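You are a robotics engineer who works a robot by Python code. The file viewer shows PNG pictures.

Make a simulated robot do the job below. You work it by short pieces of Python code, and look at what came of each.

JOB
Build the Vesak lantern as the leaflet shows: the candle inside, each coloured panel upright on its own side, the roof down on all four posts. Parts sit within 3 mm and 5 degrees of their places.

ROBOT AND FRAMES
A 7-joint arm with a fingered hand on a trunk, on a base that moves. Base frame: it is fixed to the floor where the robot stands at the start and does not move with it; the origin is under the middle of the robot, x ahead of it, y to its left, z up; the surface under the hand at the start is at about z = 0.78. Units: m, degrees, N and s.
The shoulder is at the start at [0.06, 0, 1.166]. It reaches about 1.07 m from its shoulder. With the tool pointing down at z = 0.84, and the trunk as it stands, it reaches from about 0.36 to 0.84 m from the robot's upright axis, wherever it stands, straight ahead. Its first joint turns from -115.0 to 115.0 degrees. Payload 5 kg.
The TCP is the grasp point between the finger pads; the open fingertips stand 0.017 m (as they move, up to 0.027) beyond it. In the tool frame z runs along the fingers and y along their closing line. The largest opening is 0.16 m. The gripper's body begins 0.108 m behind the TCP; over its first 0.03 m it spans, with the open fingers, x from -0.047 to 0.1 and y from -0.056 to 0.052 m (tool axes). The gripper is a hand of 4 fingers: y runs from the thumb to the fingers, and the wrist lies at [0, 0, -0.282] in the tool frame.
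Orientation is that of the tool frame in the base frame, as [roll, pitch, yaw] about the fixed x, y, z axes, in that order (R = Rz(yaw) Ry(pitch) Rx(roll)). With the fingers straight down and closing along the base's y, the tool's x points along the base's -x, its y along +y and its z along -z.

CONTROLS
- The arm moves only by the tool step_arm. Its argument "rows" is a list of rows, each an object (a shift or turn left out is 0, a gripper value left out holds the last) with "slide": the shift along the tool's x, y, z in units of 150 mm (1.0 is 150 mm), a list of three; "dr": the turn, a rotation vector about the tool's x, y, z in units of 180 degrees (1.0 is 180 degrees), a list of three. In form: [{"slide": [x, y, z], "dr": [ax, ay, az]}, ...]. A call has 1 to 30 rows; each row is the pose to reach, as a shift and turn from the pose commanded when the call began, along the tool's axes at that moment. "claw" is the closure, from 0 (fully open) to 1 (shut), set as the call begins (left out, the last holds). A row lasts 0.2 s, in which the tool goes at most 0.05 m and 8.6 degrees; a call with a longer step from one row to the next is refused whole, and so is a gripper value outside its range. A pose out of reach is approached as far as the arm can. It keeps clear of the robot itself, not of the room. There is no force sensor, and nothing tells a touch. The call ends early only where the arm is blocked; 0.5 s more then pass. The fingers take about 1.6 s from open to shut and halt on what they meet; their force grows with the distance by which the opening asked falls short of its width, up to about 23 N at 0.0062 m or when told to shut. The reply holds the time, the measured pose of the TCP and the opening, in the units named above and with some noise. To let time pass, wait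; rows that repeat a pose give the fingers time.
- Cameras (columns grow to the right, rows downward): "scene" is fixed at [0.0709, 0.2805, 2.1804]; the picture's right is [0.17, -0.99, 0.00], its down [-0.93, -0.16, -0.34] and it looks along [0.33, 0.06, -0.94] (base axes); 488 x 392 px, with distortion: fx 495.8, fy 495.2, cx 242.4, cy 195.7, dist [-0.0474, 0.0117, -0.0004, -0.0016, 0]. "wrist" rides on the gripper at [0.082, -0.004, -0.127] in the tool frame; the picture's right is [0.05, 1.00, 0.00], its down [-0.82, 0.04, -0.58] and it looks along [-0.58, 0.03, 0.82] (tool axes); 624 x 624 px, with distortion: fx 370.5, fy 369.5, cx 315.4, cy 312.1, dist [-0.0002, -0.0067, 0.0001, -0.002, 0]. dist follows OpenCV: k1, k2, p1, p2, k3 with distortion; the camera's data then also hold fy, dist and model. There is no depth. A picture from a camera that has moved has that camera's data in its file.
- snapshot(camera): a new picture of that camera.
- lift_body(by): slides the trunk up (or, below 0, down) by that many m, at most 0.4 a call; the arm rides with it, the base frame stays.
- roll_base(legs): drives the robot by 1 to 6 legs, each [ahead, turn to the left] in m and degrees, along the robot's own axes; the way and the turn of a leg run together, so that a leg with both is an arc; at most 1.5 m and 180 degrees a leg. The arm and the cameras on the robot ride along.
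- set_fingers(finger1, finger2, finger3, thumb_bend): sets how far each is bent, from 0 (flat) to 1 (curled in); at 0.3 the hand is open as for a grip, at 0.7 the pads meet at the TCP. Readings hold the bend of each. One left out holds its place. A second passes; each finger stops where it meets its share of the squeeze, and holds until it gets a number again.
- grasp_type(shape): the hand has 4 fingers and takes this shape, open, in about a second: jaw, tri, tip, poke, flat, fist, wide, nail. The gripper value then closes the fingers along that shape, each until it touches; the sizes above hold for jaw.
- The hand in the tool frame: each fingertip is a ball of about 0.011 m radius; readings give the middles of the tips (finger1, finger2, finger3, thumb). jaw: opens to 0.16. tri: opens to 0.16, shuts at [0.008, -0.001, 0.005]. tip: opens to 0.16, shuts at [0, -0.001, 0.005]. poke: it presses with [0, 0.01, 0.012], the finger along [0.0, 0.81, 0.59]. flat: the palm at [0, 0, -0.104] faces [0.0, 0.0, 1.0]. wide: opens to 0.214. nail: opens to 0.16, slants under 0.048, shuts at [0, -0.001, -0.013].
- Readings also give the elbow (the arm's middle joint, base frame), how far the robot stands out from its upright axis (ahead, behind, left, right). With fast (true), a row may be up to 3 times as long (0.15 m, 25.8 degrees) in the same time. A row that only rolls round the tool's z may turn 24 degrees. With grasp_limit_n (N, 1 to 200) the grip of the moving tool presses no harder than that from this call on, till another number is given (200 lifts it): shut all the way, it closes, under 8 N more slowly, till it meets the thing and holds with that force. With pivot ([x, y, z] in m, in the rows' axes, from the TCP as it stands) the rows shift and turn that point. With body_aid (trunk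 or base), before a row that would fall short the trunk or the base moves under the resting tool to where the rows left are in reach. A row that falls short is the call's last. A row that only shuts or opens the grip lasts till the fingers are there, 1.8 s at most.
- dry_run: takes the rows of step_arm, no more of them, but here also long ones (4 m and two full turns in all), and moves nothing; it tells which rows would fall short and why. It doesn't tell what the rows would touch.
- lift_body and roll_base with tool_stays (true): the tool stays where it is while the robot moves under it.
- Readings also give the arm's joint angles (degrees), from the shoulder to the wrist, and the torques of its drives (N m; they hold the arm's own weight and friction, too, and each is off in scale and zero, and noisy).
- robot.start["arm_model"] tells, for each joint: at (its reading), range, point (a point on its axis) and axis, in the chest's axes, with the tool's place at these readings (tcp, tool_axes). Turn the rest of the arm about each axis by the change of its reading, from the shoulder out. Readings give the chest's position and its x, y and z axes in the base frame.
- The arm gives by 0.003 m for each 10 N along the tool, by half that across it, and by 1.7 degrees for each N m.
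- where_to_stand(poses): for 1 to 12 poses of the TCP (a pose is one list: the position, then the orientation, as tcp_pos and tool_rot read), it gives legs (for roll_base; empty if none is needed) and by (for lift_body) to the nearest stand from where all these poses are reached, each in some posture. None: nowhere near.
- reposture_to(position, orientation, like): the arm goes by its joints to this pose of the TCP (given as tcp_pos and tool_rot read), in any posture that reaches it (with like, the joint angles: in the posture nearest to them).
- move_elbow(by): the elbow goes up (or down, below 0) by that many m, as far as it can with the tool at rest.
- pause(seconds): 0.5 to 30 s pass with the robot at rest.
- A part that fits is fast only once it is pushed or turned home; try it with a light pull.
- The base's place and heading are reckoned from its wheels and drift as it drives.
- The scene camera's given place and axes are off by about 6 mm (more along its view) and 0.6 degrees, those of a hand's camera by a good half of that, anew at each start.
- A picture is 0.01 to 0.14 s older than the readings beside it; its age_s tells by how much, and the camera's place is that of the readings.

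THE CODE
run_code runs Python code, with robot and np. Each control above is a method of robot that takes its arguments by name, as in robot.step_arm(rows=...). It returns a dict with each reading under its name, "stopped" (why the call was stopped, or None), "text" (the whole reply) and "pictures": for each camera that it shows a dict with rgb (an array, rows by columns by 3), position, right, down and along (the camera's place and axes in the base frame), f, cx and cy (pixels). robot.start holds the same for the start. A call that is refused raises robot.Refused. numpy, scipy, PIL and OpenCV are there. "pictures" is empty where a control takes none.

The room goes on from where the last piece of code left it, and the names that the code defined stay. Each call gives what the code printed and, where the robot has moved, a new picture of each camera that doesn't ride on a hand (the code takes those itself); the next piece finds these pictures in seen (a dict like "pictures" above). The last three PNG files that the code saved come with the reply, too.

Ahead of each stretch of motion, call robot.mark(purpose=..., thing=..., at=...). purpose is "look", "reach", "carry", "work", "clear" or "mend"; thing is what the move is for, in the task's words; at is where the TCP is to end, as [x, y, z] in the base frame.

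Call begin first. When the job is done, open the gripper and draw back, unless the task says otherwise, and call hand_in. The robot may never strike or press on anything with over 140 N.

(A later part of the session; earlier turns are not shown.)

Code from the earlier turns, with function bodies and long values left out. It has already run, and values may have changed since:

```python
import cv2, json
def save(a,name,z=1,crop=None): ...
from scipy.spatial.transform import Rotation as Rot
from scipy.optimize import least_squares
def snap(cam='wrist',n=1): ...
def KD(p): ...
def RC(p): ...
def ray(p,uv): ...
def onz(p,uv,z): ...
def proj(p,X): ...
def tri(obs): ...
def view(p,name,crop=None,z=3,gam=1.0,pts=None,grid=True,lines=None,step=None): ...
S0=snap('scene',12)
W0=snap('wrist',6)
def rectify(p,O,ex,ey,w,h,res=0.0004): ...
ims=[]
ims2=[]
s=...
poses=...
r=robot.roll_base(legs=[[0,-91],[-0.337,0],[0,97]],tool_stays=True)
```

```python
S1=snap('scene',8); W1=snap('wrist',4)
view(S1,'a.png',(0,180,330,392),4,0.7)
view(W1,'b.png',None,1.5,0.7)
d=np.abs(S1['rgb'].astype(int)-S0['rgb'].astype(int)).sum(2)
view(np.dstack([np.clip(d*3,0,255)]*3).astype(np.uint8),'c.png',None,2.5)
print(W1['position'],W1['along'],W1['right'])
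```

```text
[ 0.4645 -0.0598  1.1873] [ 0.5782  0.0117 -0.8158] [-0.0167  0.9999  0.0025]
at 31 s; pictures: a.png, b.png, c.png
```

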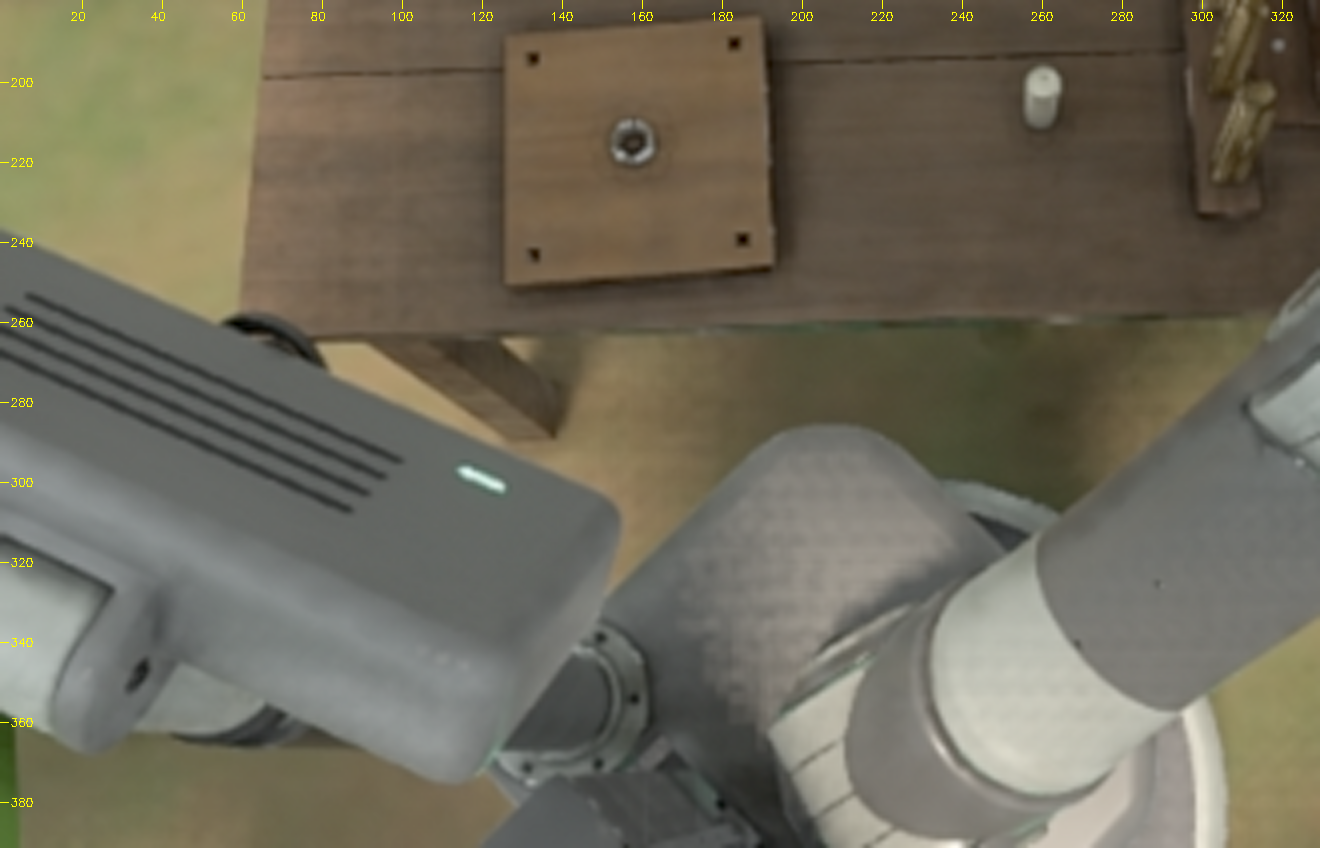

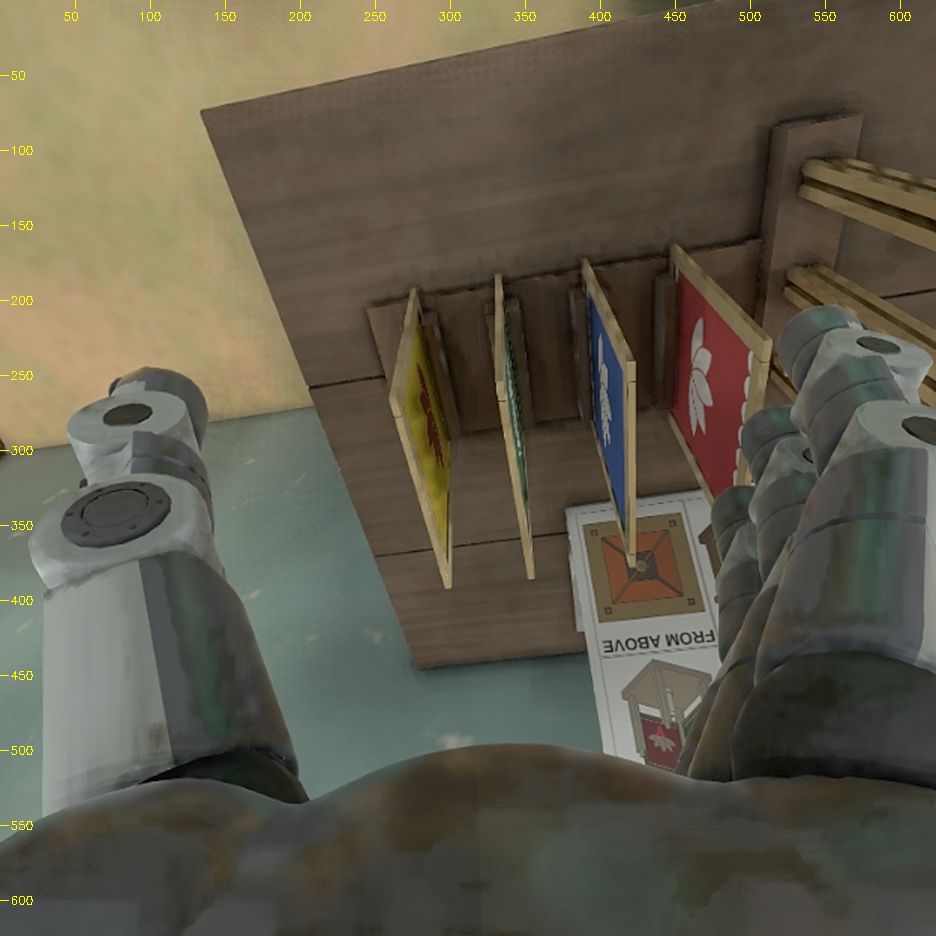

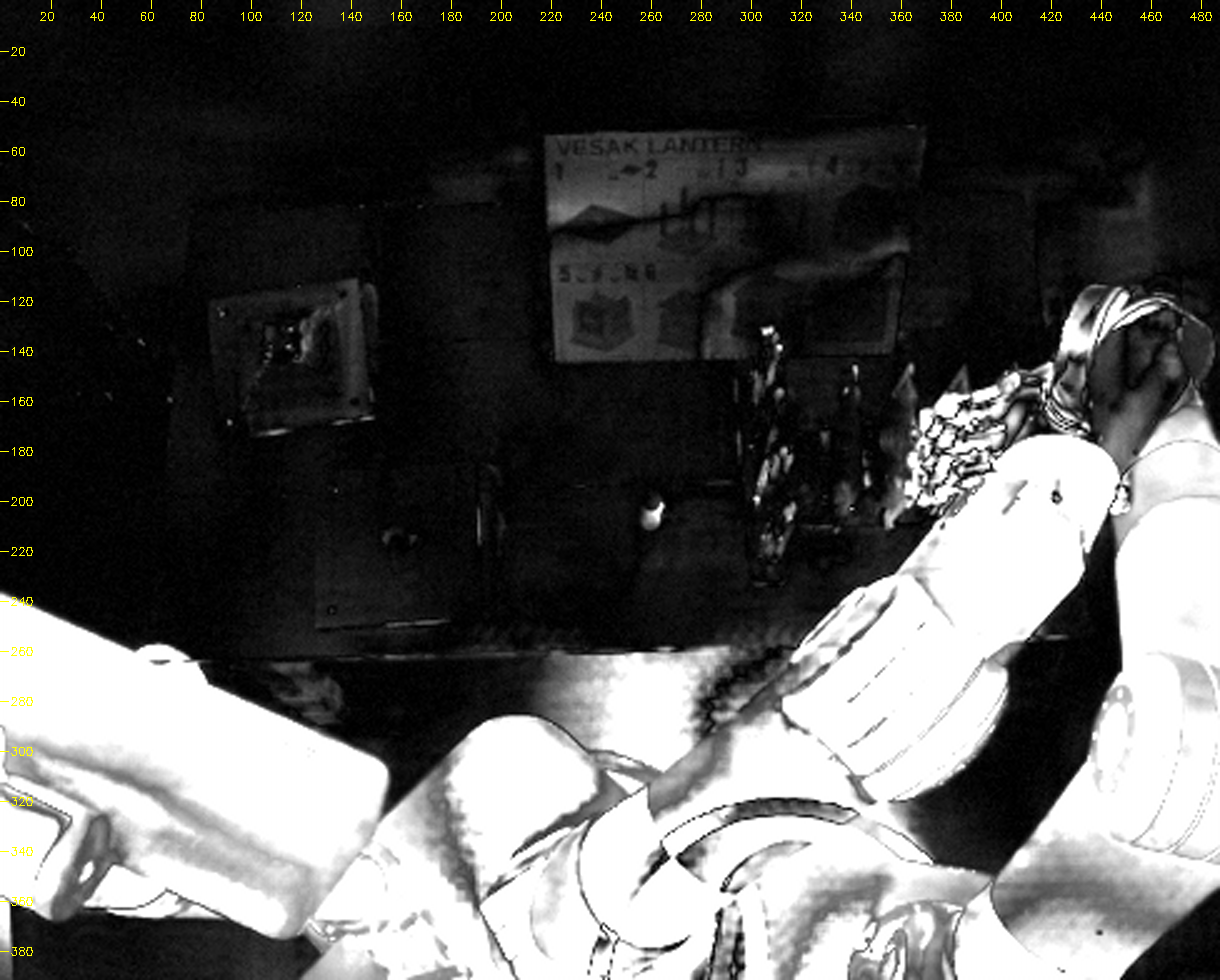

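```python
def RM(rpy): return Rot.from_euler('xyz',rpy,degrees=True).as_matrix()
def DOWN(yaw): return RM([180,0,yaw])
R0=RM([180,0,180])
print('cam offset start',R0.T@(W0['position']-np.array(robot.start['tcp_pos'])),(R0.T@RC(W0)).T.ravel())
print('start pics',robot.start['pictures'].keys())
R1=RM(r['tool_rot']); print('cam offset now',R1.T@(W1['position']-np.array(r['tcp_pos'])),(R1.T@RC(W1)).T.ravel())
class G: pass
g=G(); g.P=np.array(r['tcp_pos'],float); g.R=R1.copy(); g.log=[]; g.last=r
def rowfor(P,R):
    return {'slide':(g.R.T@(np.array(P)-g.P)/0.15).tolist(),'dr':(Rot.from_matrix(g.R.T@R).as_rotvec()/np.pi).tolist()}
def dry(poses):
    return robot.dry_run(rows=[rowfor(P,R) for P,R in poses])['text']
print(dry([([0.51,0.163,1.04],DOWN(191)),([0.51,0.163,0.93],DOWN(191)),([0.71,0.205,0.93],DOWN(191)),([0.51,0.685,0.97],DOWN(194)),([0.40,0.503,0.93],DOWN(194)),([0.3636,0.6486,0.93],DOWN(194)),([0.456,0.595,0.85],DOWN(194)),([0.38,0.576,1.11],DOWN(104)),([0.38,0.576,0.93],DOWN(104)),([0.53,0.612,1.11],DOWN(104)),([0.55,0.7,1.0],DOWN(199)),([0.669,0.782,0.92],DOWN(199)),([0.669,0.782,0.85],DOWN(199))]))
print(dry([([0.655,-0.07,0.93],DOWN(191)),([0.655,-0.07,1.0],DOWN(191)),([0.655,-0.07,1.11],DOWN(191))]))
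for p,uv in ((W0,[(118.5,58.5),(442,160),(265,445)]),(W1,[(134.3,74),(449,163),(277,446)])):
    print(onz(p,uv,0.78))
```

```text
cam offset start [ 0.0815 -0.0065 -0.1254] [ 0.0518  0.9987 -0.0002 -0.8151  0.0422 -0.5777 -0.5769  0.03    0.8162]
start pics dict_keys(['scene', 'wrist'])
cam offset now [ 0.0799 -0.0033 -0.1278] [ 0.0533  0.9986  0.0026 -0.8158  0.0451 -0.5766 -0.5759  0.0286  0.817 ]
every row is in reach
fingertips at the last pose, as now bent (base frame): [[0.611, 0.857, 0.84], [0.64, 0.867, 0.84], [0.668, 0.877, 0.84], [0.699, 0.695, 0.842]]
every row is in reach
fingertips at the last pose, as now bent (base frame): [[0.609, 0.013, 1.101], [0.638, 0.019, 1.101], [0.668, 0.025, 1.101], [0.673, -0.16, 1.104]]
[[ 0.4776 -0.2144  0.78  ]
 [ 0.548   0.096   0.78  ]
 [ 1.0418 -0.0989  0.78  ]]
[[ 0.485  -0.2255  0.78  ]
 [ 0.5586  0.0834  0.78  ]
 [ 1.0523 -0.1183  0.78  ]]
at 31 s; pictures: scene
```

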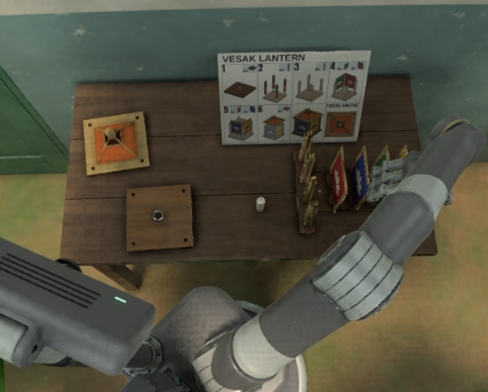

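```python
from scipy.spatial.transform import Slerp
CAM_T=np.array([0.082,-0.004,-0.127])
CAM_R=np.array([[0.0518,0.9987,-0.0002],[-0.8151,0.0422,-0.5777],[-0.5769,0.03,0.8162]]).T
u,s_,vt=np.linalg.svd(CAM_R); CAM_R=u@vt
def plan(wps,vmax=0.04,wmax=7.5,blend=0.04,nmin=1):
    """wps: list of (P,R). rounded polyline, eased in and out"""
    Ps=[g.P]+[np.array(w[0],float) for w in wps]; Rs=[g.R]+[w[1] for w in wps]
    n=len(Ps); L=np.array([np.linalg.norm(Ps[i+1]-Ps[i]) for i in range(n-1)])
    A=np.array([np.degrees(Rot.from_matrix(Rs[i].T@Rs[i+1]).magnitude()) for i in range(n-1)])
    C=np.maximum(np.maximum(L/vmax,A/wmax),1e-6); cum=np.r_[0,np.cumsum(C)]
    sl=Slerp(cum,Rot.from_matrix(np.array(Rs)))
    def lin(s): return np.array([np.interp(s,cum,[p[k] for p in Ps]) for k in range(3)])
    def pos(s):
        for i in range(1,n-1):
            b=min(blend/vmax,C[i-1]/2,C[i]/2)
            if b>1e-6 and abs(s-cum[i])<b:
                t=(s-cum[i]+b)/(2*b); return (1-t)**2*lin(cum[i]-b)+2*t*(1-t)*Ps[i]+t*t*lin(cum[i]+b)
        return lin(s)
    T=cum[-1]; ramp=min(2.0,T); N=max(int(np.ceil(T+ramp)),nmin); out=[]
    ra=max(min(2.0,N/2),1e-6)
    for k in range(1,N+1):
        v=T/(N-ra)
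        s=0.5*v*k*k/ra if k<ra else (T-0.5*v*(N-k)**2/ra if k>N-ra else v*(k-ra/2))
        s=min(max(s,0),T); out.append((pos(s),sl([s]).as_matrix()[0]))
    return out
def run(path,claw=None,**kw):
    while path:
        part,path=path[:30],path[30:]
        rows=[rowfor(P,R) for P,R in part]
        a=dict(rows=rows,**kw)
        if claw is not None: a['claw']=claw
        r=robot.step_arm(**a); g.last=r
        g.P,g.R=np.array(part[-1][0],float),part[-1][1]
        e=np.array(r['tcp_pos'])-g.P; er=np.degrees(Rot.from_matrix(RM(r['tool_rot'])@g.R.T).as_rotvec())
        g.log.append((g.P.copy(),g.R.copy(),e,er,r))
        print('t',r['time_s'],'cmd',g.P,'err mm',(e*1000).round(1),'deg',er.round(2),'w',r['gripper_width'],'stopped',r['stopped'])
        if r['stopped']:
            print(r['text']); g.P=np.array(r['tcp_pos'],float); g.R=RM(r['tool_rot']); break
    return r
def go(wps,claw=None,vmax=0.04,blend=0.04,nmin=1,wmax=7.5,**kw): return run(plan(wps,vmax=vmax,blend=blend,nmin=nmin,wmax=wmax),claw,**kw)
PIC={}
def shot(name,n=4):
    p=snap('wrist',n); p['Pc']=g.P.copy(); p['Rc']=g.R.copy(); p['read']=g.last
    p['pos_read']=np.array(p['position']); p['R_read']=RC(p)
    Rt=RC(p)@CAM_R.T; Pt=p['position']-Rt@CAM_T
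    print(name,'pic err mm',((Pt-g.P)*1000).round(1),'deg',np.degrees(Rot.from_matrix(Rt@g.R.T).as_rotvec()).round(2))
    PIC[name]=p; return p
W1['Pc']=g.P.copy();W1['Rc']=g.R.copy();W1['read']=r;W1['pos_read']=np.array(W1['position']);W1['R_read']=RC(W1);PIC['w1']=W1
print(onz(W1,[(536,110),(535,128),(524,182),(523,195)],0.80))
robot.mark(purpose='reach',thing='first post',at=[0.52,0.155,0.935])
r=robot.grasp_type(shape='tip'); print(r['fingertips'],r['bend'])
r=go([([0.505,0.152,1.04],DOWN(190.5))],claw=0.62)
print(r['text'])
p=shot('p1h'); view(p,'a.png',None,2,0.7)
```

```text
[[0.5053 0.1471 0.8   ]
 [0.5205 0.1516 0.8   ]
 [0.5711 0.1582 0.8   ]
 [0.5845 0.1617 0.8   ]]
[[0.0292, 0.124, -0.0136], [-0.0004, 0.0901, 0.0055], [-0.0298, 0.1234, -0.0136], [-0.0001, -0.0925, 0.0038]] [0.01, 0.3, 0.01, 0.28]
t 35.0 cmd [0.505 0.152 1.04 ] err mm [ 1.7 -0.6 -2.5] deg [-0.18 -0.13  0.1 ] w 0.0612 stopped None
time_s: 35.0
tcp_pos: [0.5067, 0.1514, 1.0375]
tool_rot: [-179.8, 0.1, -169.4]
gripper_width: 0.0612
shape: tip
bend: [0.01, 0.55, 0.01, 0.54]
fingertips: [[0.0303, 0.1252, -0.0153], [-0.0002, 0.0414, 0.0059], [-0.0308, 0.1249, -0.015], [0.0003, -0.0437, 0.0036]]
joint angles: [6.4, 13.3, 25.7, 117.3, -23.5, 59.3, -128.5]
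joint torques: [0.63, -24.59, 1.73, -12.52, 0.28, 0.1, 0.24]
elbow: [0.1849, 0.2259, 1.5339]
joints allow a turn about the tool's z of: [310.0, -70.0]
trunk travel left (down, up): [-0.775, 0.215]
robot x, y, heading: [0.0313, 0.3301, -35.4]
stands out: [0.567, 0.302, 0.345, 0.345]
chest position: [0.0318, 0.3327, 1.1697]
chest axes: [[0.8136, -0.5814, -0.0002], [0.5814, 0.8136, -0.0001], [0.0002, 0.0, 1.0]]
p1h pic err mm [ 2.5 -0.9 -2.1] deg [-0.28 -0.12  0.06]
at 35 s; pictures: scene, a.png
```

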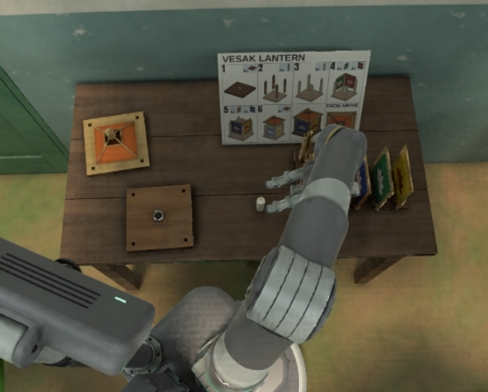

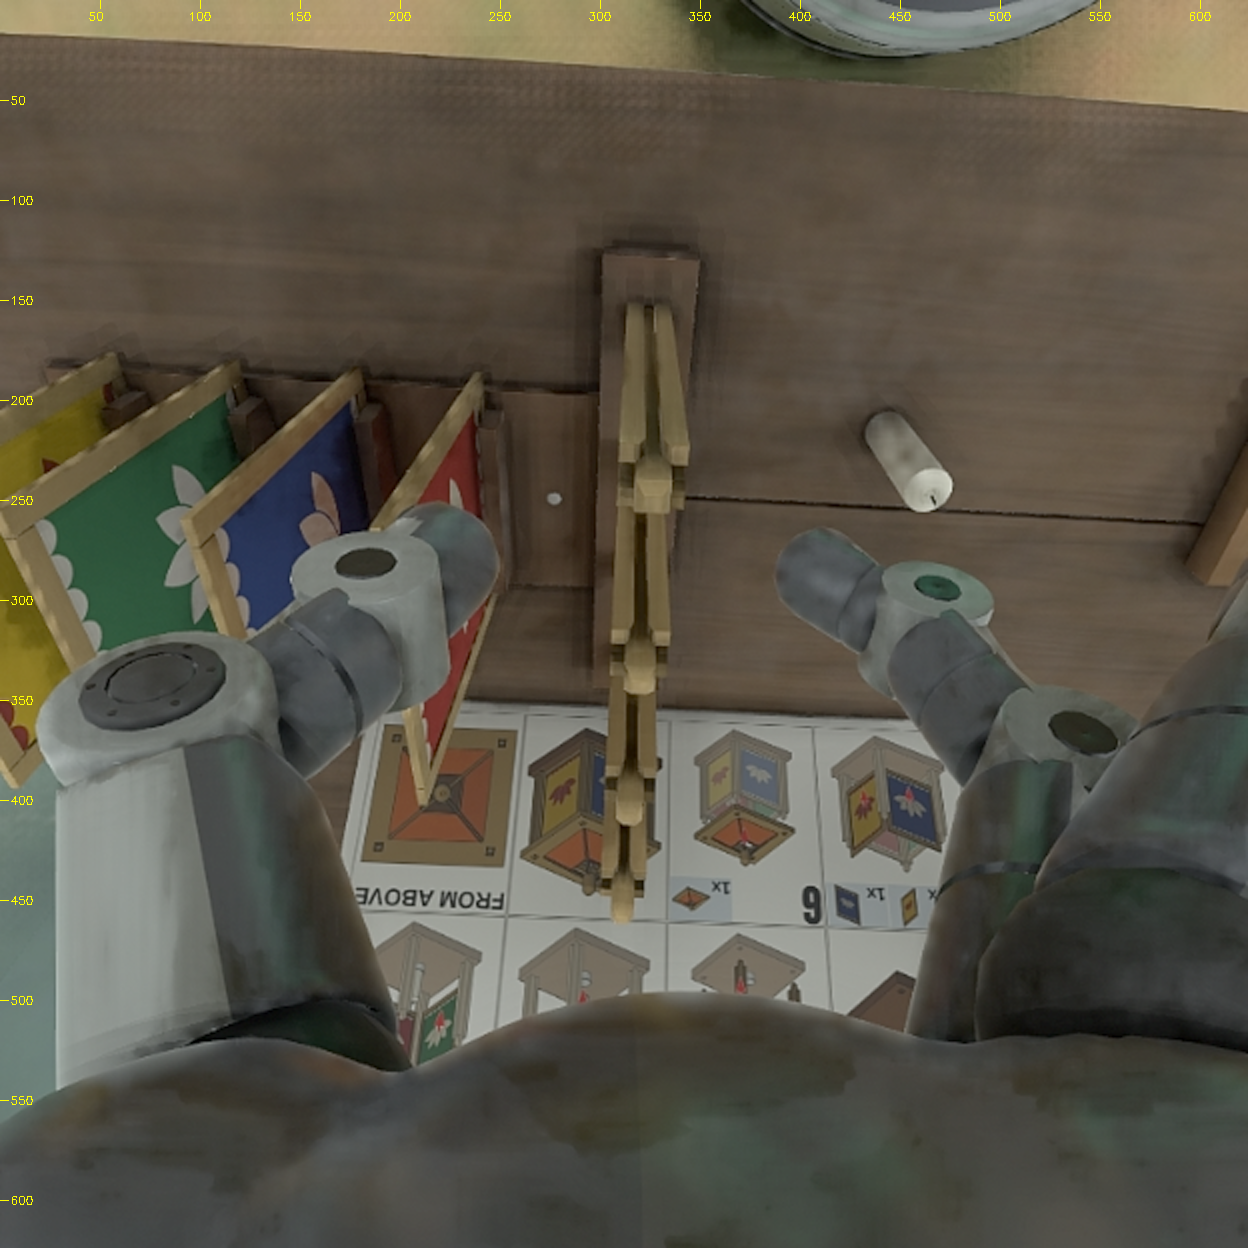

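```python
view(p,'a.png',(285,115,365,275),8,0.7)
view(p,'b.png',(285,290,365,470),7,0.7)
view(p['rgb'][::-1,::-1],'c.png',(624-480,624-535,624-170,624-345),4,0.8,grid=False)
```

```text
at 35 s; pictures: a.png, b.png, c.png
```

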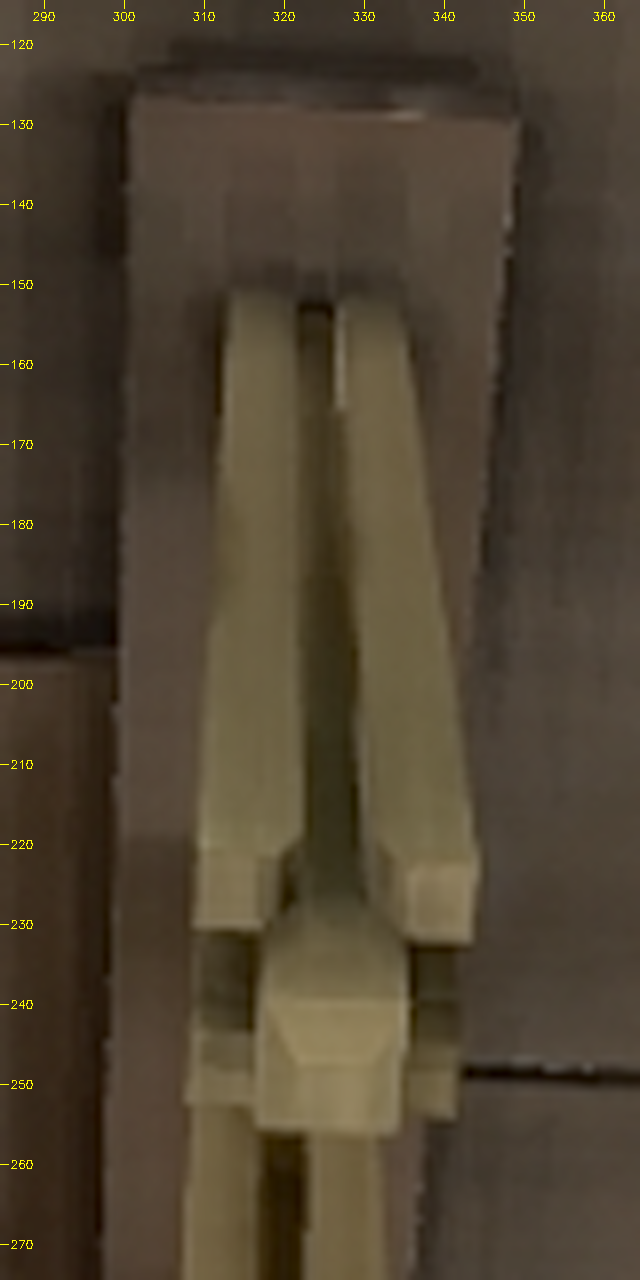

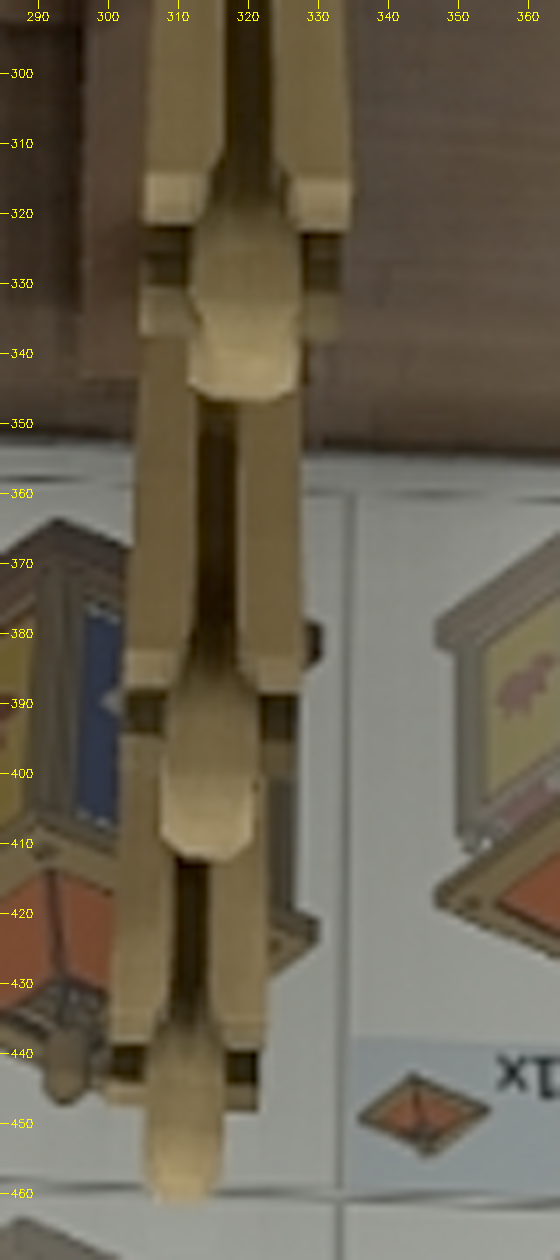

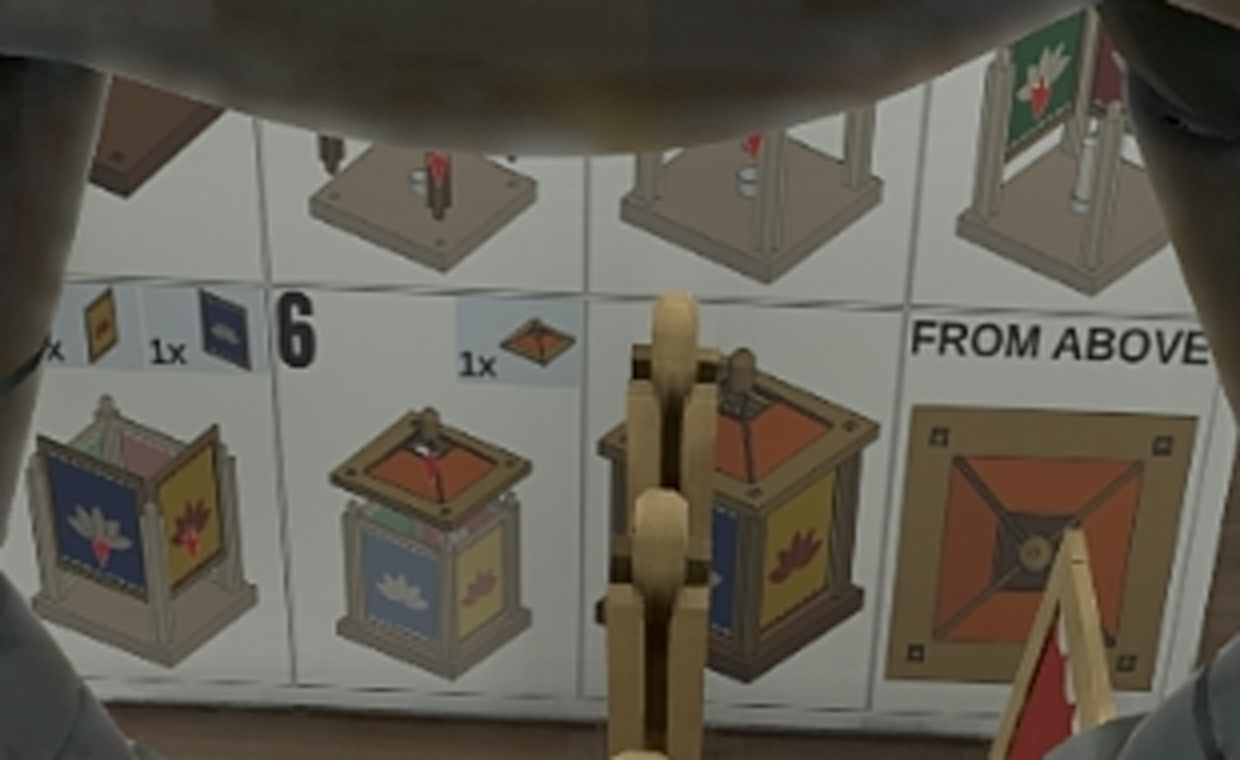

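```python
view(W1,'a.png',(490,65,624,215),8,0.6)
view(W1,'b.png',(235,150,525,400),4,0.6)
view(p,'c.png',(0,165,300,410),4,0.6)
```

```text
at 35 s; pictures: a.png, b.png, c.png
```

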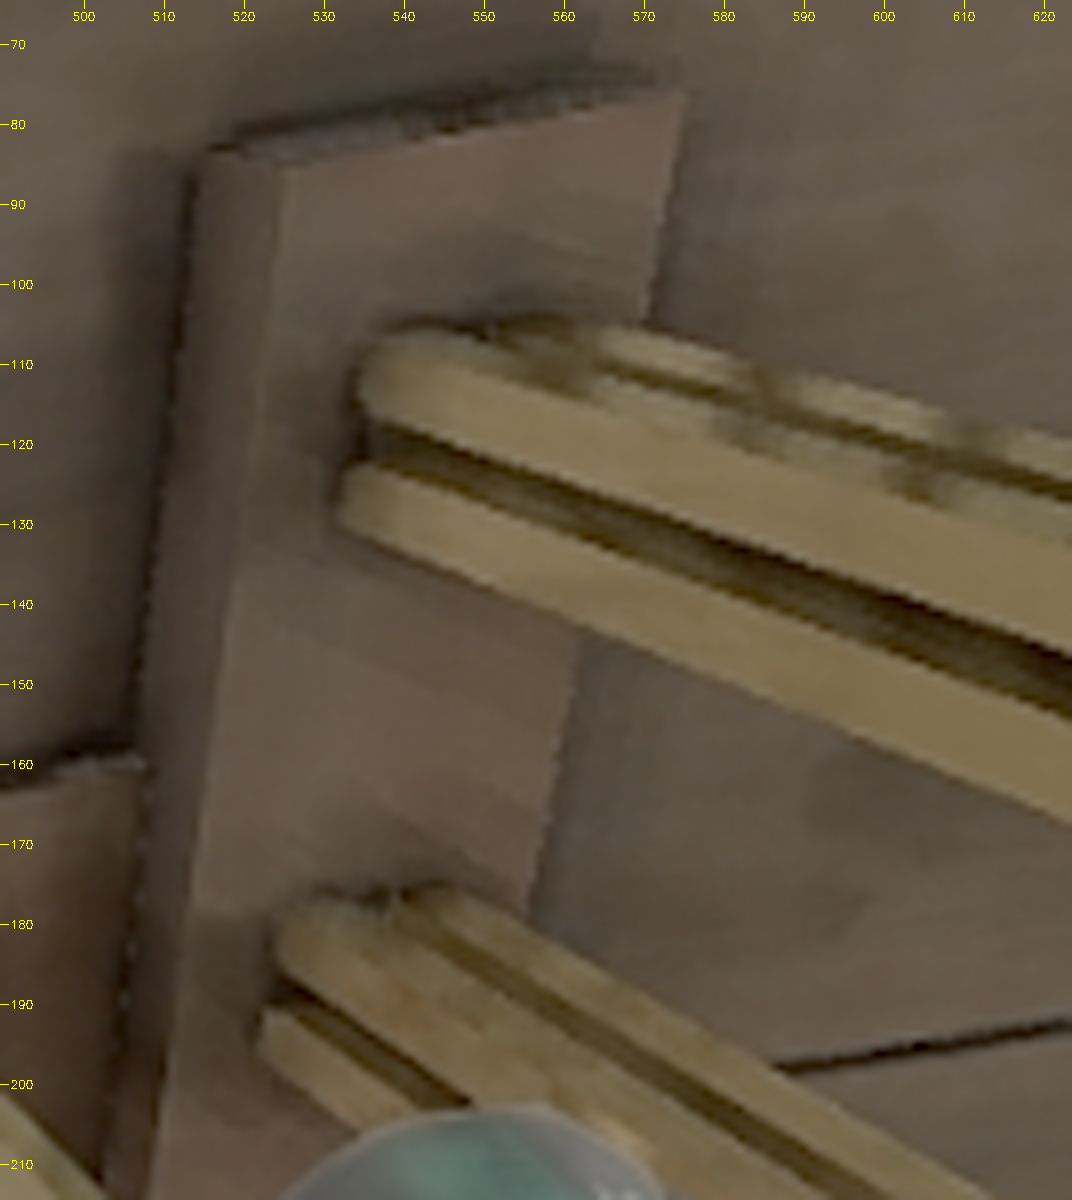

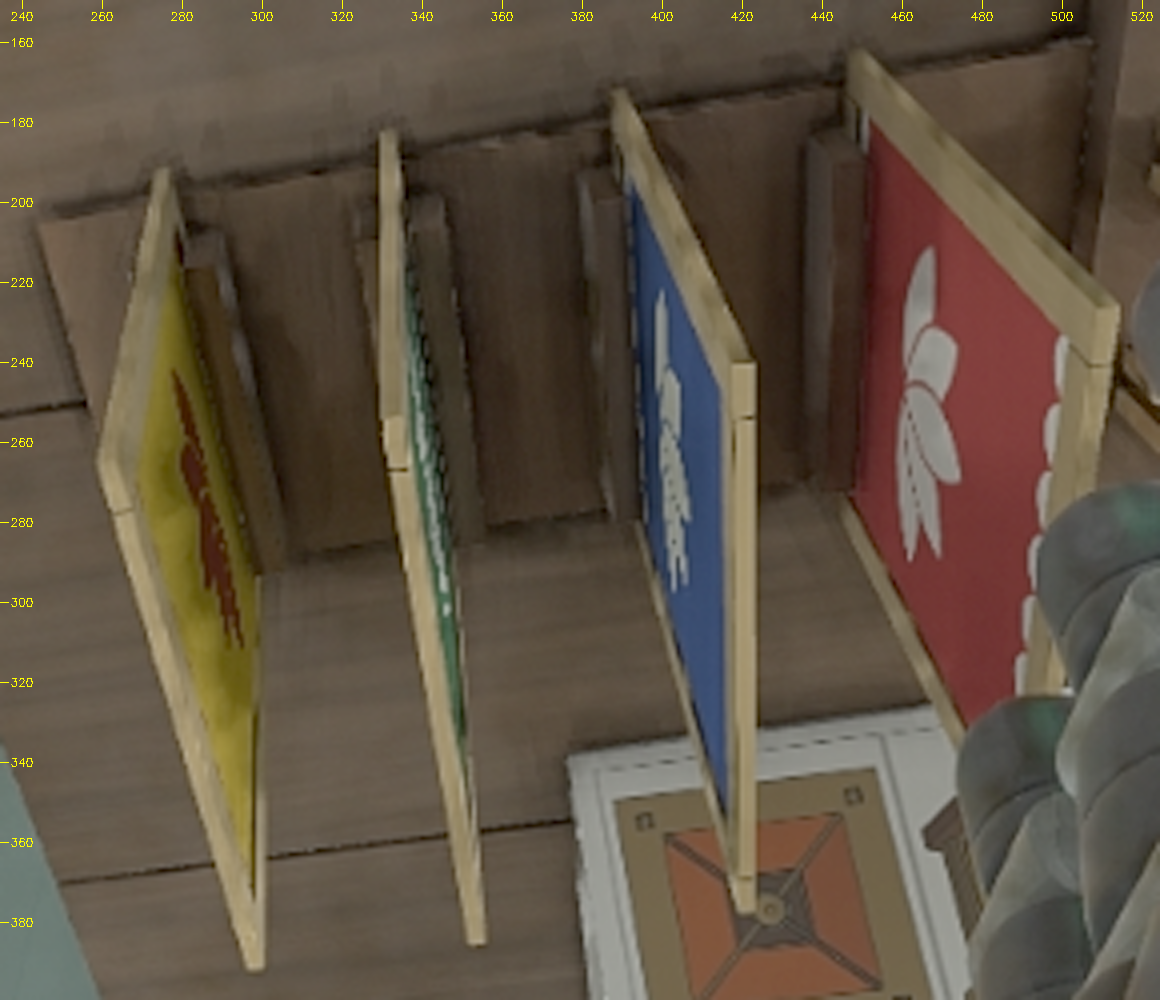

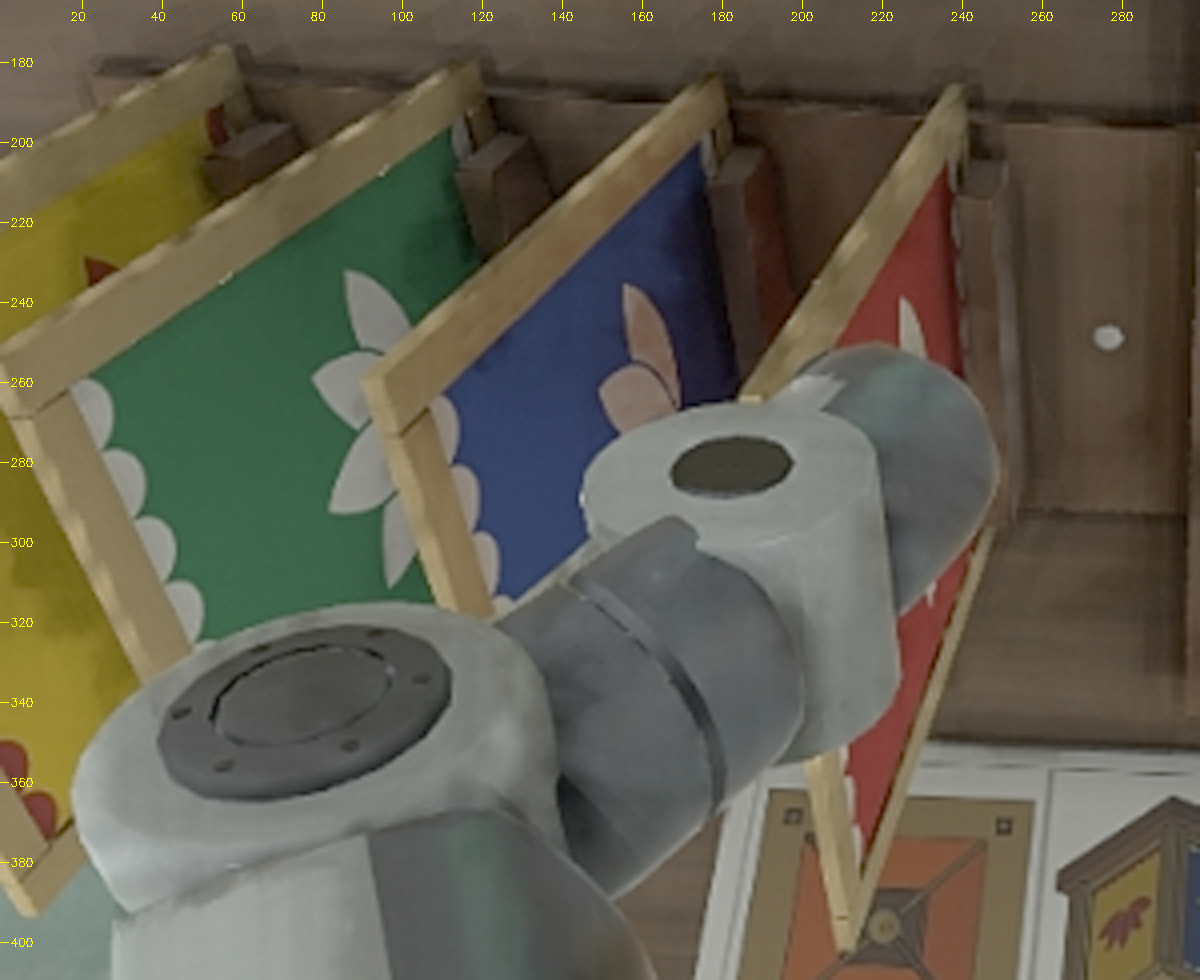

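```python
corr={'holder_tl':((525.3,85.7),(300.7,126.7)),'holder_tr':((575.3,76.3),(349.3,129.5)),'post1_bl':((536,106.5),(313,151)),
'blue_top_near':((420.3,240.2),(92.3,259.3)),'blue_joint':((420.3,253.8),(97.7,273)),'green_joint':((334.3,266.8),(4,269)),'yellow_top_far':((298.3,391.8),(7.5,393.8)),
'leaf_h1':((395.8,354.7),(197.8,368.6)),'leaf_h2':((447.8,348.5),(250.4,371)),'leaf_c':((427,376.8),(220.7,396.2)),'green_bot':((331.8,181.8),(116.5,179.8)),'rack_c':((244,205),(22.5,183.5))}
for k,(a,b) in corr.items():
    X,res=tri([(W1,a),(p,b)]); print(k,X,np.round(res,1).ravel())
TC=dict(p); TC.update(position=CAM_T,right=CAM_R[:,0],down=CAM_R[:,1],along=CAM_R[:,2])
tips=np.array(g.last['fingertips'])
def circ(c,r,cam):
    d=c-cam['position']; d/=np.linalg.norm(d); a=np.cross(d,[0,1,0.1]); a/=np.linalg.norm(a); b=np.cross(d,a)
    return proj(cam,[c+r*(np.cos(t)*a+np.sin(t)*b) for t in np.linspace(0,2*np.pi,24)])
view(p,'a.png',(170,230,470,340),4,0.7,pts=np.vstack([circ(tips[1],0.011,TC),circ(tips[3],0.011,TC),proj(TC,[[0,0,0]])]))
```

```text
holder_tl [0.4859 0.1316 0.7976] [ 0.  -0.6 -0.   0.6]
holder_tr [0.4777 0.1746 0.7973] [ 0.  -0.4 -0.   0.4]
post1_bl [0.5026 0.1468 0.7986] [ 0.  -0.1 -0.   0.1]
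blue_top_near [0.5715 0.016  0.947 ] [-0.1 -0.5  0.   0.5]
blue_joint [0.5822 0.018  0.9463] [-0.1 -0.7  0.1  0.7]
green_joint [ 0.5939 -0.0432  0.9461] [-0.1 -0.6  0.1  0.6]
yellow_top_far [ 0.7284 -0.071   0.9448] [-0.1 -0.6 -0.1  0.7]
leaf_h1 [0.8092 0.059  0.8003] [-0.1 -0.5 -0.   0.5]
leaf_h2 [0.7961 0.1289 0.8011] [-0.1 -0.6  0.   0.6]
leaf_c [0.821  0.0974 0.831 ] [-0.1 -0.5 -0.   0.6]
green_bot [ 0.5794 -0.0392  0.7823] [-0.  -0.1  0.   0.1]
rack_c [ 0.6083 -0.1366  0.7769] [-0.  -0.2  0.   0.2]
at 35 s; pictures: a.png
```

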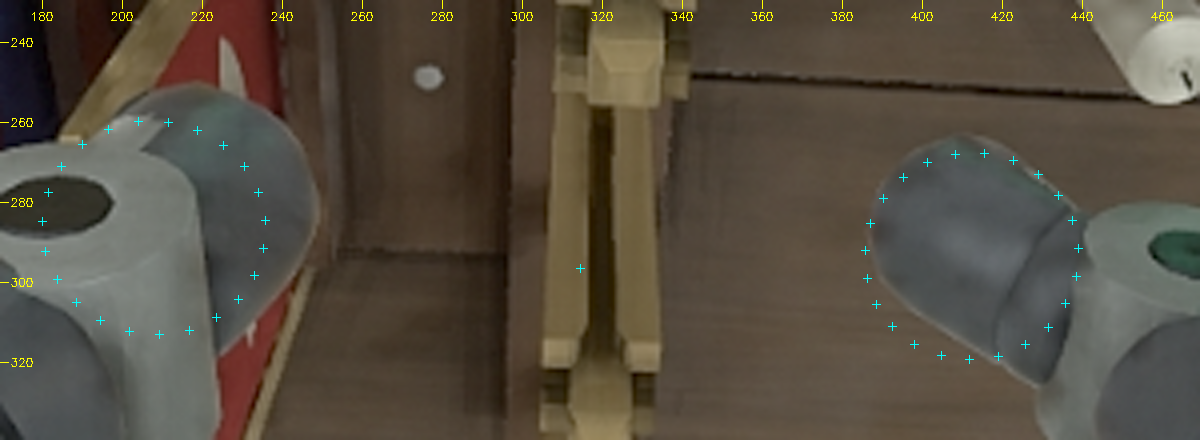

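```python
from scipy.ndimage import map_coordinates, gaussian_filter
def prof(img,pts):
    return np.stack([map_coordinates(img[...,c],[pts[...,1],pts[...,0]],order=1,mode='nearest') for c in range(3)],-1)
def fimg(p):
    if 'f32' not in p: p['f32']=np.stack([gaussian_filter(p['rgb'][...,c].astype(np.float32),0.6) for c in range(3)],-1)
    return p['f32']
def edge_at(p,pts,nrm,k=3,tw=1.0,pol=0):
    img=fimg(p); s=np.arange(-k-0.5,k+0.51,0.25); tan=np.c_[-nrm[:,1],nrm[:,0]]
    Pf=0
    for o in (-tw,0,tw): Pf=Pf+prof(img,pts[:,None]+s[None,:,None]*nrm[:,None]+o*tan[:,None])/3
    D=Pf[:,4:]-Pf[:,:-4]; gm=np.linalg.norm(D,axis=2); sc=s[2:-2]
    if np.any(pol!=0):
        pl=np.broadcast_to(pol,(len(pts),))[:,None]; gm=np.where((pl==0)|(D.sum(2)*pl>0),gm,0)
    i=gm.argmax(1); off=np.zeros(len(pts)); ok=(i>0)&(i<len(sc)-1)
    for j in range(len(pts)):
        lo,hi=max(i[j]-4,0),min(i[j]+5,len(sc)); w=np.clip(gm[j,lo:hi]-0.7*gm[j,i[j]],0,None)
        off[j]=(w*sc[lo:hi]).sum()/max(w.sum(),1e-9)
    return pts+off[:,None]*nrm,gm.max(1)*ok
view(W1,'a.png',(470,190,624,370),6,0.7,pts=np.vstack([circ(np.array(t),0.011,TC) for t in [[0.03,0.09,0.006],[0,0.09,0.006],[-0.03,0.09,0.006]]]))
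view(W1,'b.png',(40,220,170,340),6,0.7,pts=circ(np.array([0,-0.0923,0.0034]),0.013,TC))
view(p,'c.png',(180,240,460,330),4.5,0.7)
```

```text
at 35 s; pictures: a.png, b.png, c.png
```

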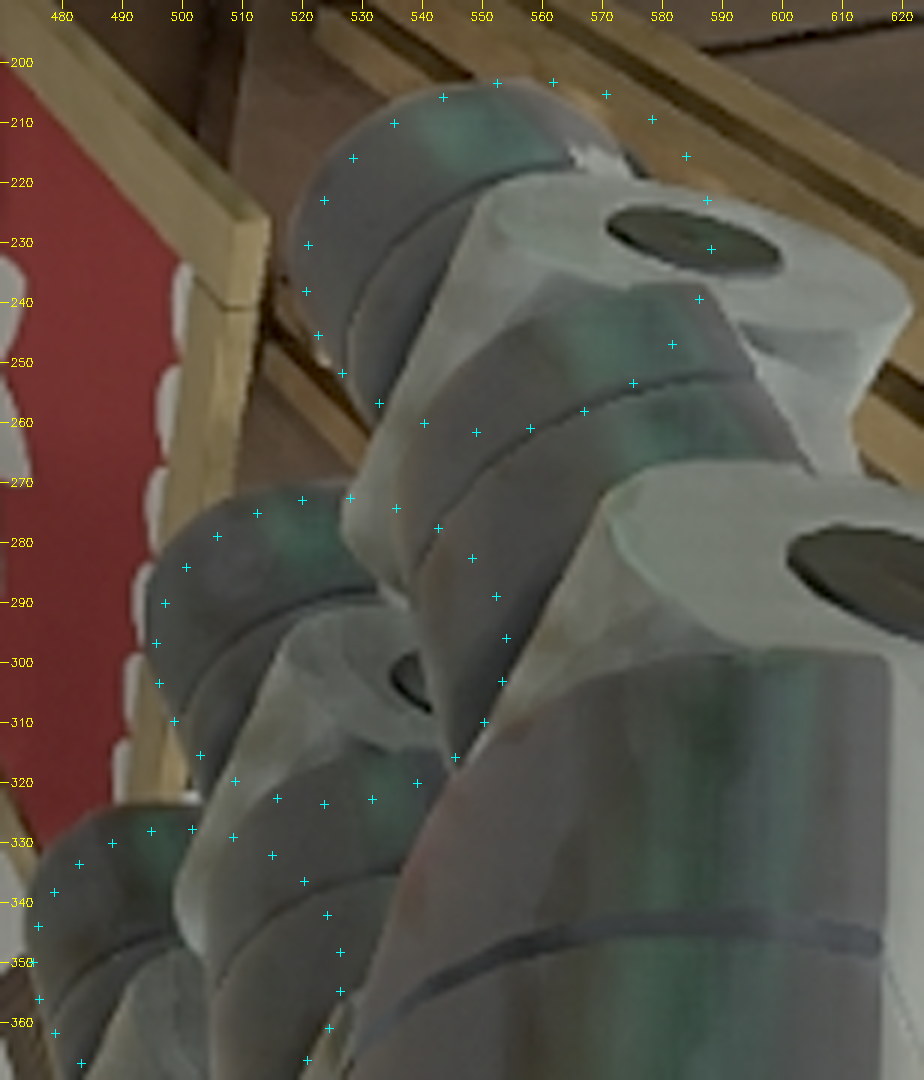

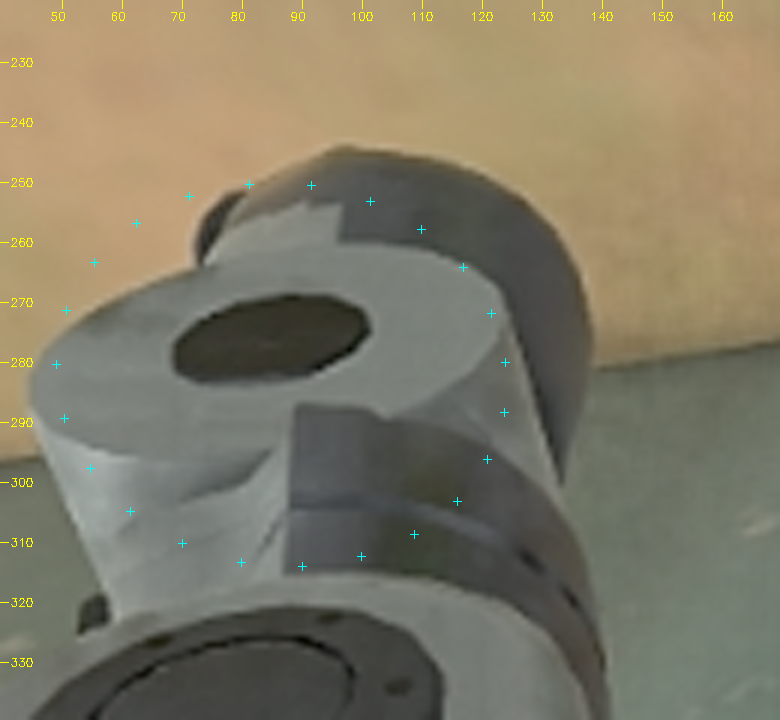

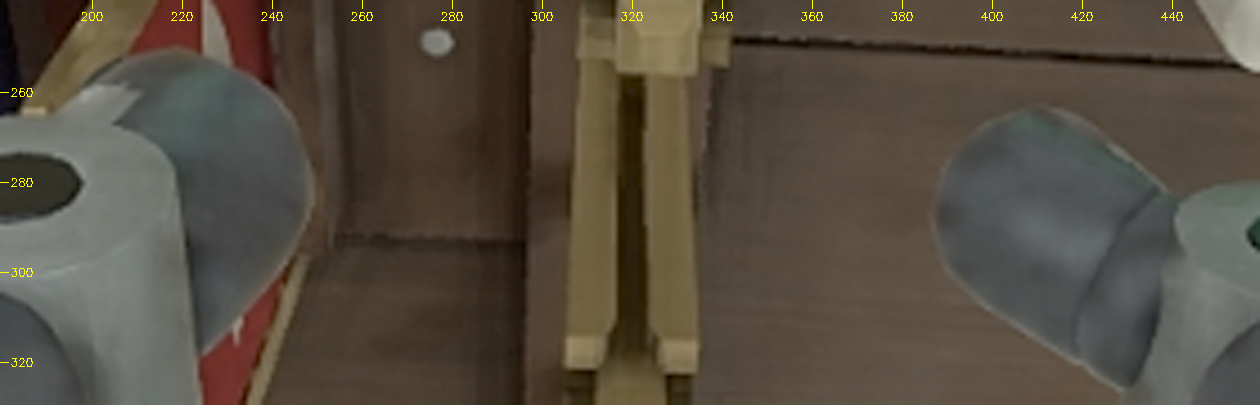

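```python
sil=[([0.0298,0.0898,0.0062],0.011,[(518,233),(520,222),(527,213),(540,205),(522,247)]),
([0,0.0898,0.0062],0.011,[(493.8,294),(496,283),(503,276),(515,270.8),(495,305)]),
([-0.0298,0.0898,0.0062],0.011,[(474,347),(475.5,337),(481,328),(490,323.7),(475,356)]),
([0,-0.0923,0.0035],0.013,[(138.5,277),(135,262),(126,252),(112,246),(137,288)]),
([0,0.0414,0.0059],0.011,[(387,287),(389,277),(395,269),(403,264.5),(411,263),(390,298)]),
([0,-0.0437,0.0036],0.013,[(249.5,281),(246,268),(238,257),(228,252),(218,250.3),(246,293)])]
def toolcam(he):
    c=dict(f=370.5,fy=369.5,cx=315.4,cy=312.1,dist=W1['dist']); Rm=Rot.from_rotvec(he[3:]).as_matrix()@CAM_R
    c.update(position=CAM_T+he[:3],right=Rm[:,0],down=Rm[:,1],along=Rm[:,2]); return c
def silres(he,dr=0):
    c=toolcam(he); out=[]
    for X,rr,uv in sil:
        d=ray(c,uv); v=np.array(X)-c['position']; out+=list(np.linalg.norm(np.cross(d,v),axis=1)-rr-dr)
    return np.array(out)
f=lambda x: np.r_[silres(x[:6],x[6])/0.0008,x[:3]/0.0035,x[3:6]/np.radians(0.35),x[6]/0.001]
o=least_squares(f,np.zeros(7),x_scale=1e-3); print(o.x[:3]*1000,np.degrees(o.x[3:6]),o.x[6]*1000); print((silres(o.x[:6],o.x[6])*1000).round(1))
HE=o.x[:6].copy()
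def setcam(p,P,R,he=None):
    c=toolcam(HE if he is None else he); Rm=R@RC(c)
    p.update(position=P+R@c['position'],right=Rm[:,0],down=Rm[:,1],along=Rm[:,2]); p['Pt']=np.array(P); p['Rt']=R; return p
def readpose(p):
    Rt=p['R_read']@CAM_R.T; Pt=p['pos_read']-Rt@CAM_T
    R2=RM(p['read']['tool_rot']); P2=np.array(p['read']['tcp_pos'])
    return (Pt+P2)/2, Rot.from_matrix([Rt,R2]).mean().as_matrix()
for q in PIC.values(): setcam(q,*readpose(q))
for k,(a,b) in corr.items():
    X,res=tri([(W1,a),(p,b)]); print(k,X,np.round(res,1).ravel())
```

```text
[ 1.2138 -1.5686 -5.7791] [ 0.4458 -0.0715 -0.2003] 0.5114985271747704
[-0.3  0.  -0.1 -0.3 -0.4 -0.2  0.2 -0.2 -0.6  0.2 -0.2 -0.2  0.1 -0.2
  0.7  0.4  0.6  0.5 -0.1  0.6  0.3  0.6  0.7  0.4 -0.  -0.4 -0.2 -0.2
  0.1 -0.1 -0.2 -0.8]
holder_tl [0.4847 0.1274 0.8021] [-0.   0.7  0.  -0.7]
holder_tr [0.4763 0.1705 0.8013] [-0.1  0.9  0.1 -0.9]
post1_bl [0.5014 0.1428 0.803 ] [-0.   1.3  0.  -1.2]
blue_top_near [0.5702 0.013  0.9531] [ 0.2  1.3 -0.1 -1.4]
blue_joint [0.5809 0.0151 0.9523] [ 0.2  1.1 -0.1 -1.1]
green_joint [ 0.5927 -0.046   0.9527] [ 0.2  1.2 -0.1 -1.3]
yellow_top_far [ 0.7277 -0.0734  0.9515] [ 0.2  0.9  0.1 -0.9]
leaf_h1 [0.8084 0.056  0.8063] [ 0.1  0.5  0.  -0.5]
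leaf_h2 [0.795  0.1258 0.8065] [ 0.1  0.4 -0.  -0.5]
leaf_c [0.82   0.0946 0.8367] [ 0.1  0.5  0.  -0.5]
green_bot [ 0.5786 -0.0431  0.7891] [ 0.2  1.1 -0.2 -1.2]
rack_c [ 0.6075 -0.1402  0.7849] [ 0.3  1.1 -0.3 -1.2]
at 35 s; pictures: none, as the robot has not moved
```

```python
def T_of(x): # x,y,z,rx,ry,yaw
    return np.array(x[:3]),Rot.from_rotvec([x[3],x[4],0]).as_matrix()@Rot.from_euler('z',x[5]).as_matrix()
def xf(x,pts):
    t,R=T_of(x); return np.array(pts,float).reshape(-1,3)@R.T+t
# corners: (post, sx, sy, top?) picture, uv
obs=[(0,-1,-1,0,p,(313,151)),(0,-1,1,0,p,(335,152)),(0,-1,-1,1,p,(309.3,220.7)),(0,-1,1,1,p,(344.3,222.3)),(0,1,-1,1,p,(308,252.5)),(0,1,1,1,p,(341.7,254)),
(0,-1,-1,0,W1,(535.3,106.8)),(0,1,-1,0,W1,(531.3,130)),(0,-1,1,0,W1,(558,103.3)),
(1,-1,-1,1,p,(305.2,314.3)),(1,-1,1,1,p,(334.8,315.3)),(1,1,-1,1,p,(304.6,337.3)),(1,1,1,1,p,(332.8,338.3)),(1,-1,-1,0,W1,(524.7,178)),(1,1,-1,0,W1,(521.7,195.3)),(1,-1,1,0,W1,(545,174.7)),
(2,-1,-1,1,p,(302.4,382.5)),(2,-1,1,1,p,(327.2,383.3)),(3,-1,-1,1,p,(300.3,433.7)),(3,-1,1,1,p,(322,434.5))]
def f(x):
    W,H,zb,yaw,sp=x[:5]; out=[]
    for i,sx,sy,tp,q,uv in obs:
        b=np.array(x[5:7])+i*sp*np.array([np.cos(yaw),np.sin(yaw)])
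        X=xf([b[0],b[1],zb,x[7+2*i],x[8+2*i],yaw],[sx*W/2,sy*W/2,tp*H]); out+=list((proj(q,X)[0]-uv)*([1,1] if q is p else [1,0.4]))
    return np.r_[np.array(out)/0.5,x[7:]/np.radians(0.7)]
o=least_squares(f,np.r_[0.02,0.16,0.803,np.radians(10.5),0.068,0.51,0.155,np.zeros(8)],x_scale=1e-3)
print(o.x[:3],np.degrees(o.x[3]),o.x[4:7],np.degrees(o.x[7:])); print((o.fun[:40]*.5).round(1))
C=np.linalg.inv(o.jac.T@o.jac); print(np.sqrt(np.diag(C))[:7])
W,H,zb,yaw,sp=o.x[:5]
for i in range(4):
    b=np.array(o.x[5:7])+i*sp*np.array([np.cos(yaw),np.sin(yaw)]); print(i,b,xf([b[0],b[1],zb,o.x[7+2*i],o.x[8+2*i],yaw],[0,0,H]))
```

```text
[0.0197 0.1706 0.8009] 10.780614514080968 [0.0646 0.5101 0.155 ] [-0.2235  0.3957 -0.2435  0.4746 -0.1325  0.3883 -0.0697 -0.1255]
[ 0.5 -0.5 -0.4 -0.3  0.1 -0.1  0.2  0.2  0.  -0.1 -0.4  0.1 -0.   0.7
  0.6  0.5 -0.8  0.6  0.1 -0.2  0.3  0.3 -0.3 -0.2 -0.1  0.1  0.3  0.
  0.4  0.6 -0.2  0.1 -0.5 -0.2  0.5  0.1 -0.6 -0.   0.6  0.1]
[0.0002 0.0015 0.0008 0.0044 0.0007 0.0003 0.0004]
0 [0.5101 0.155 ] [[0.5113 0.1556 0.9716]]
1 [0.5735 0.167 ] [[0.5749 0.1678 0.9716]]
2 [0.6369 0.1791] [[0.6381 0.1795 0.9716]]
3 [0.7003 0.1912] [[0.7    0.1914 0.9716]]
at 35 s; pictures: none, as the robot has not moved
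```

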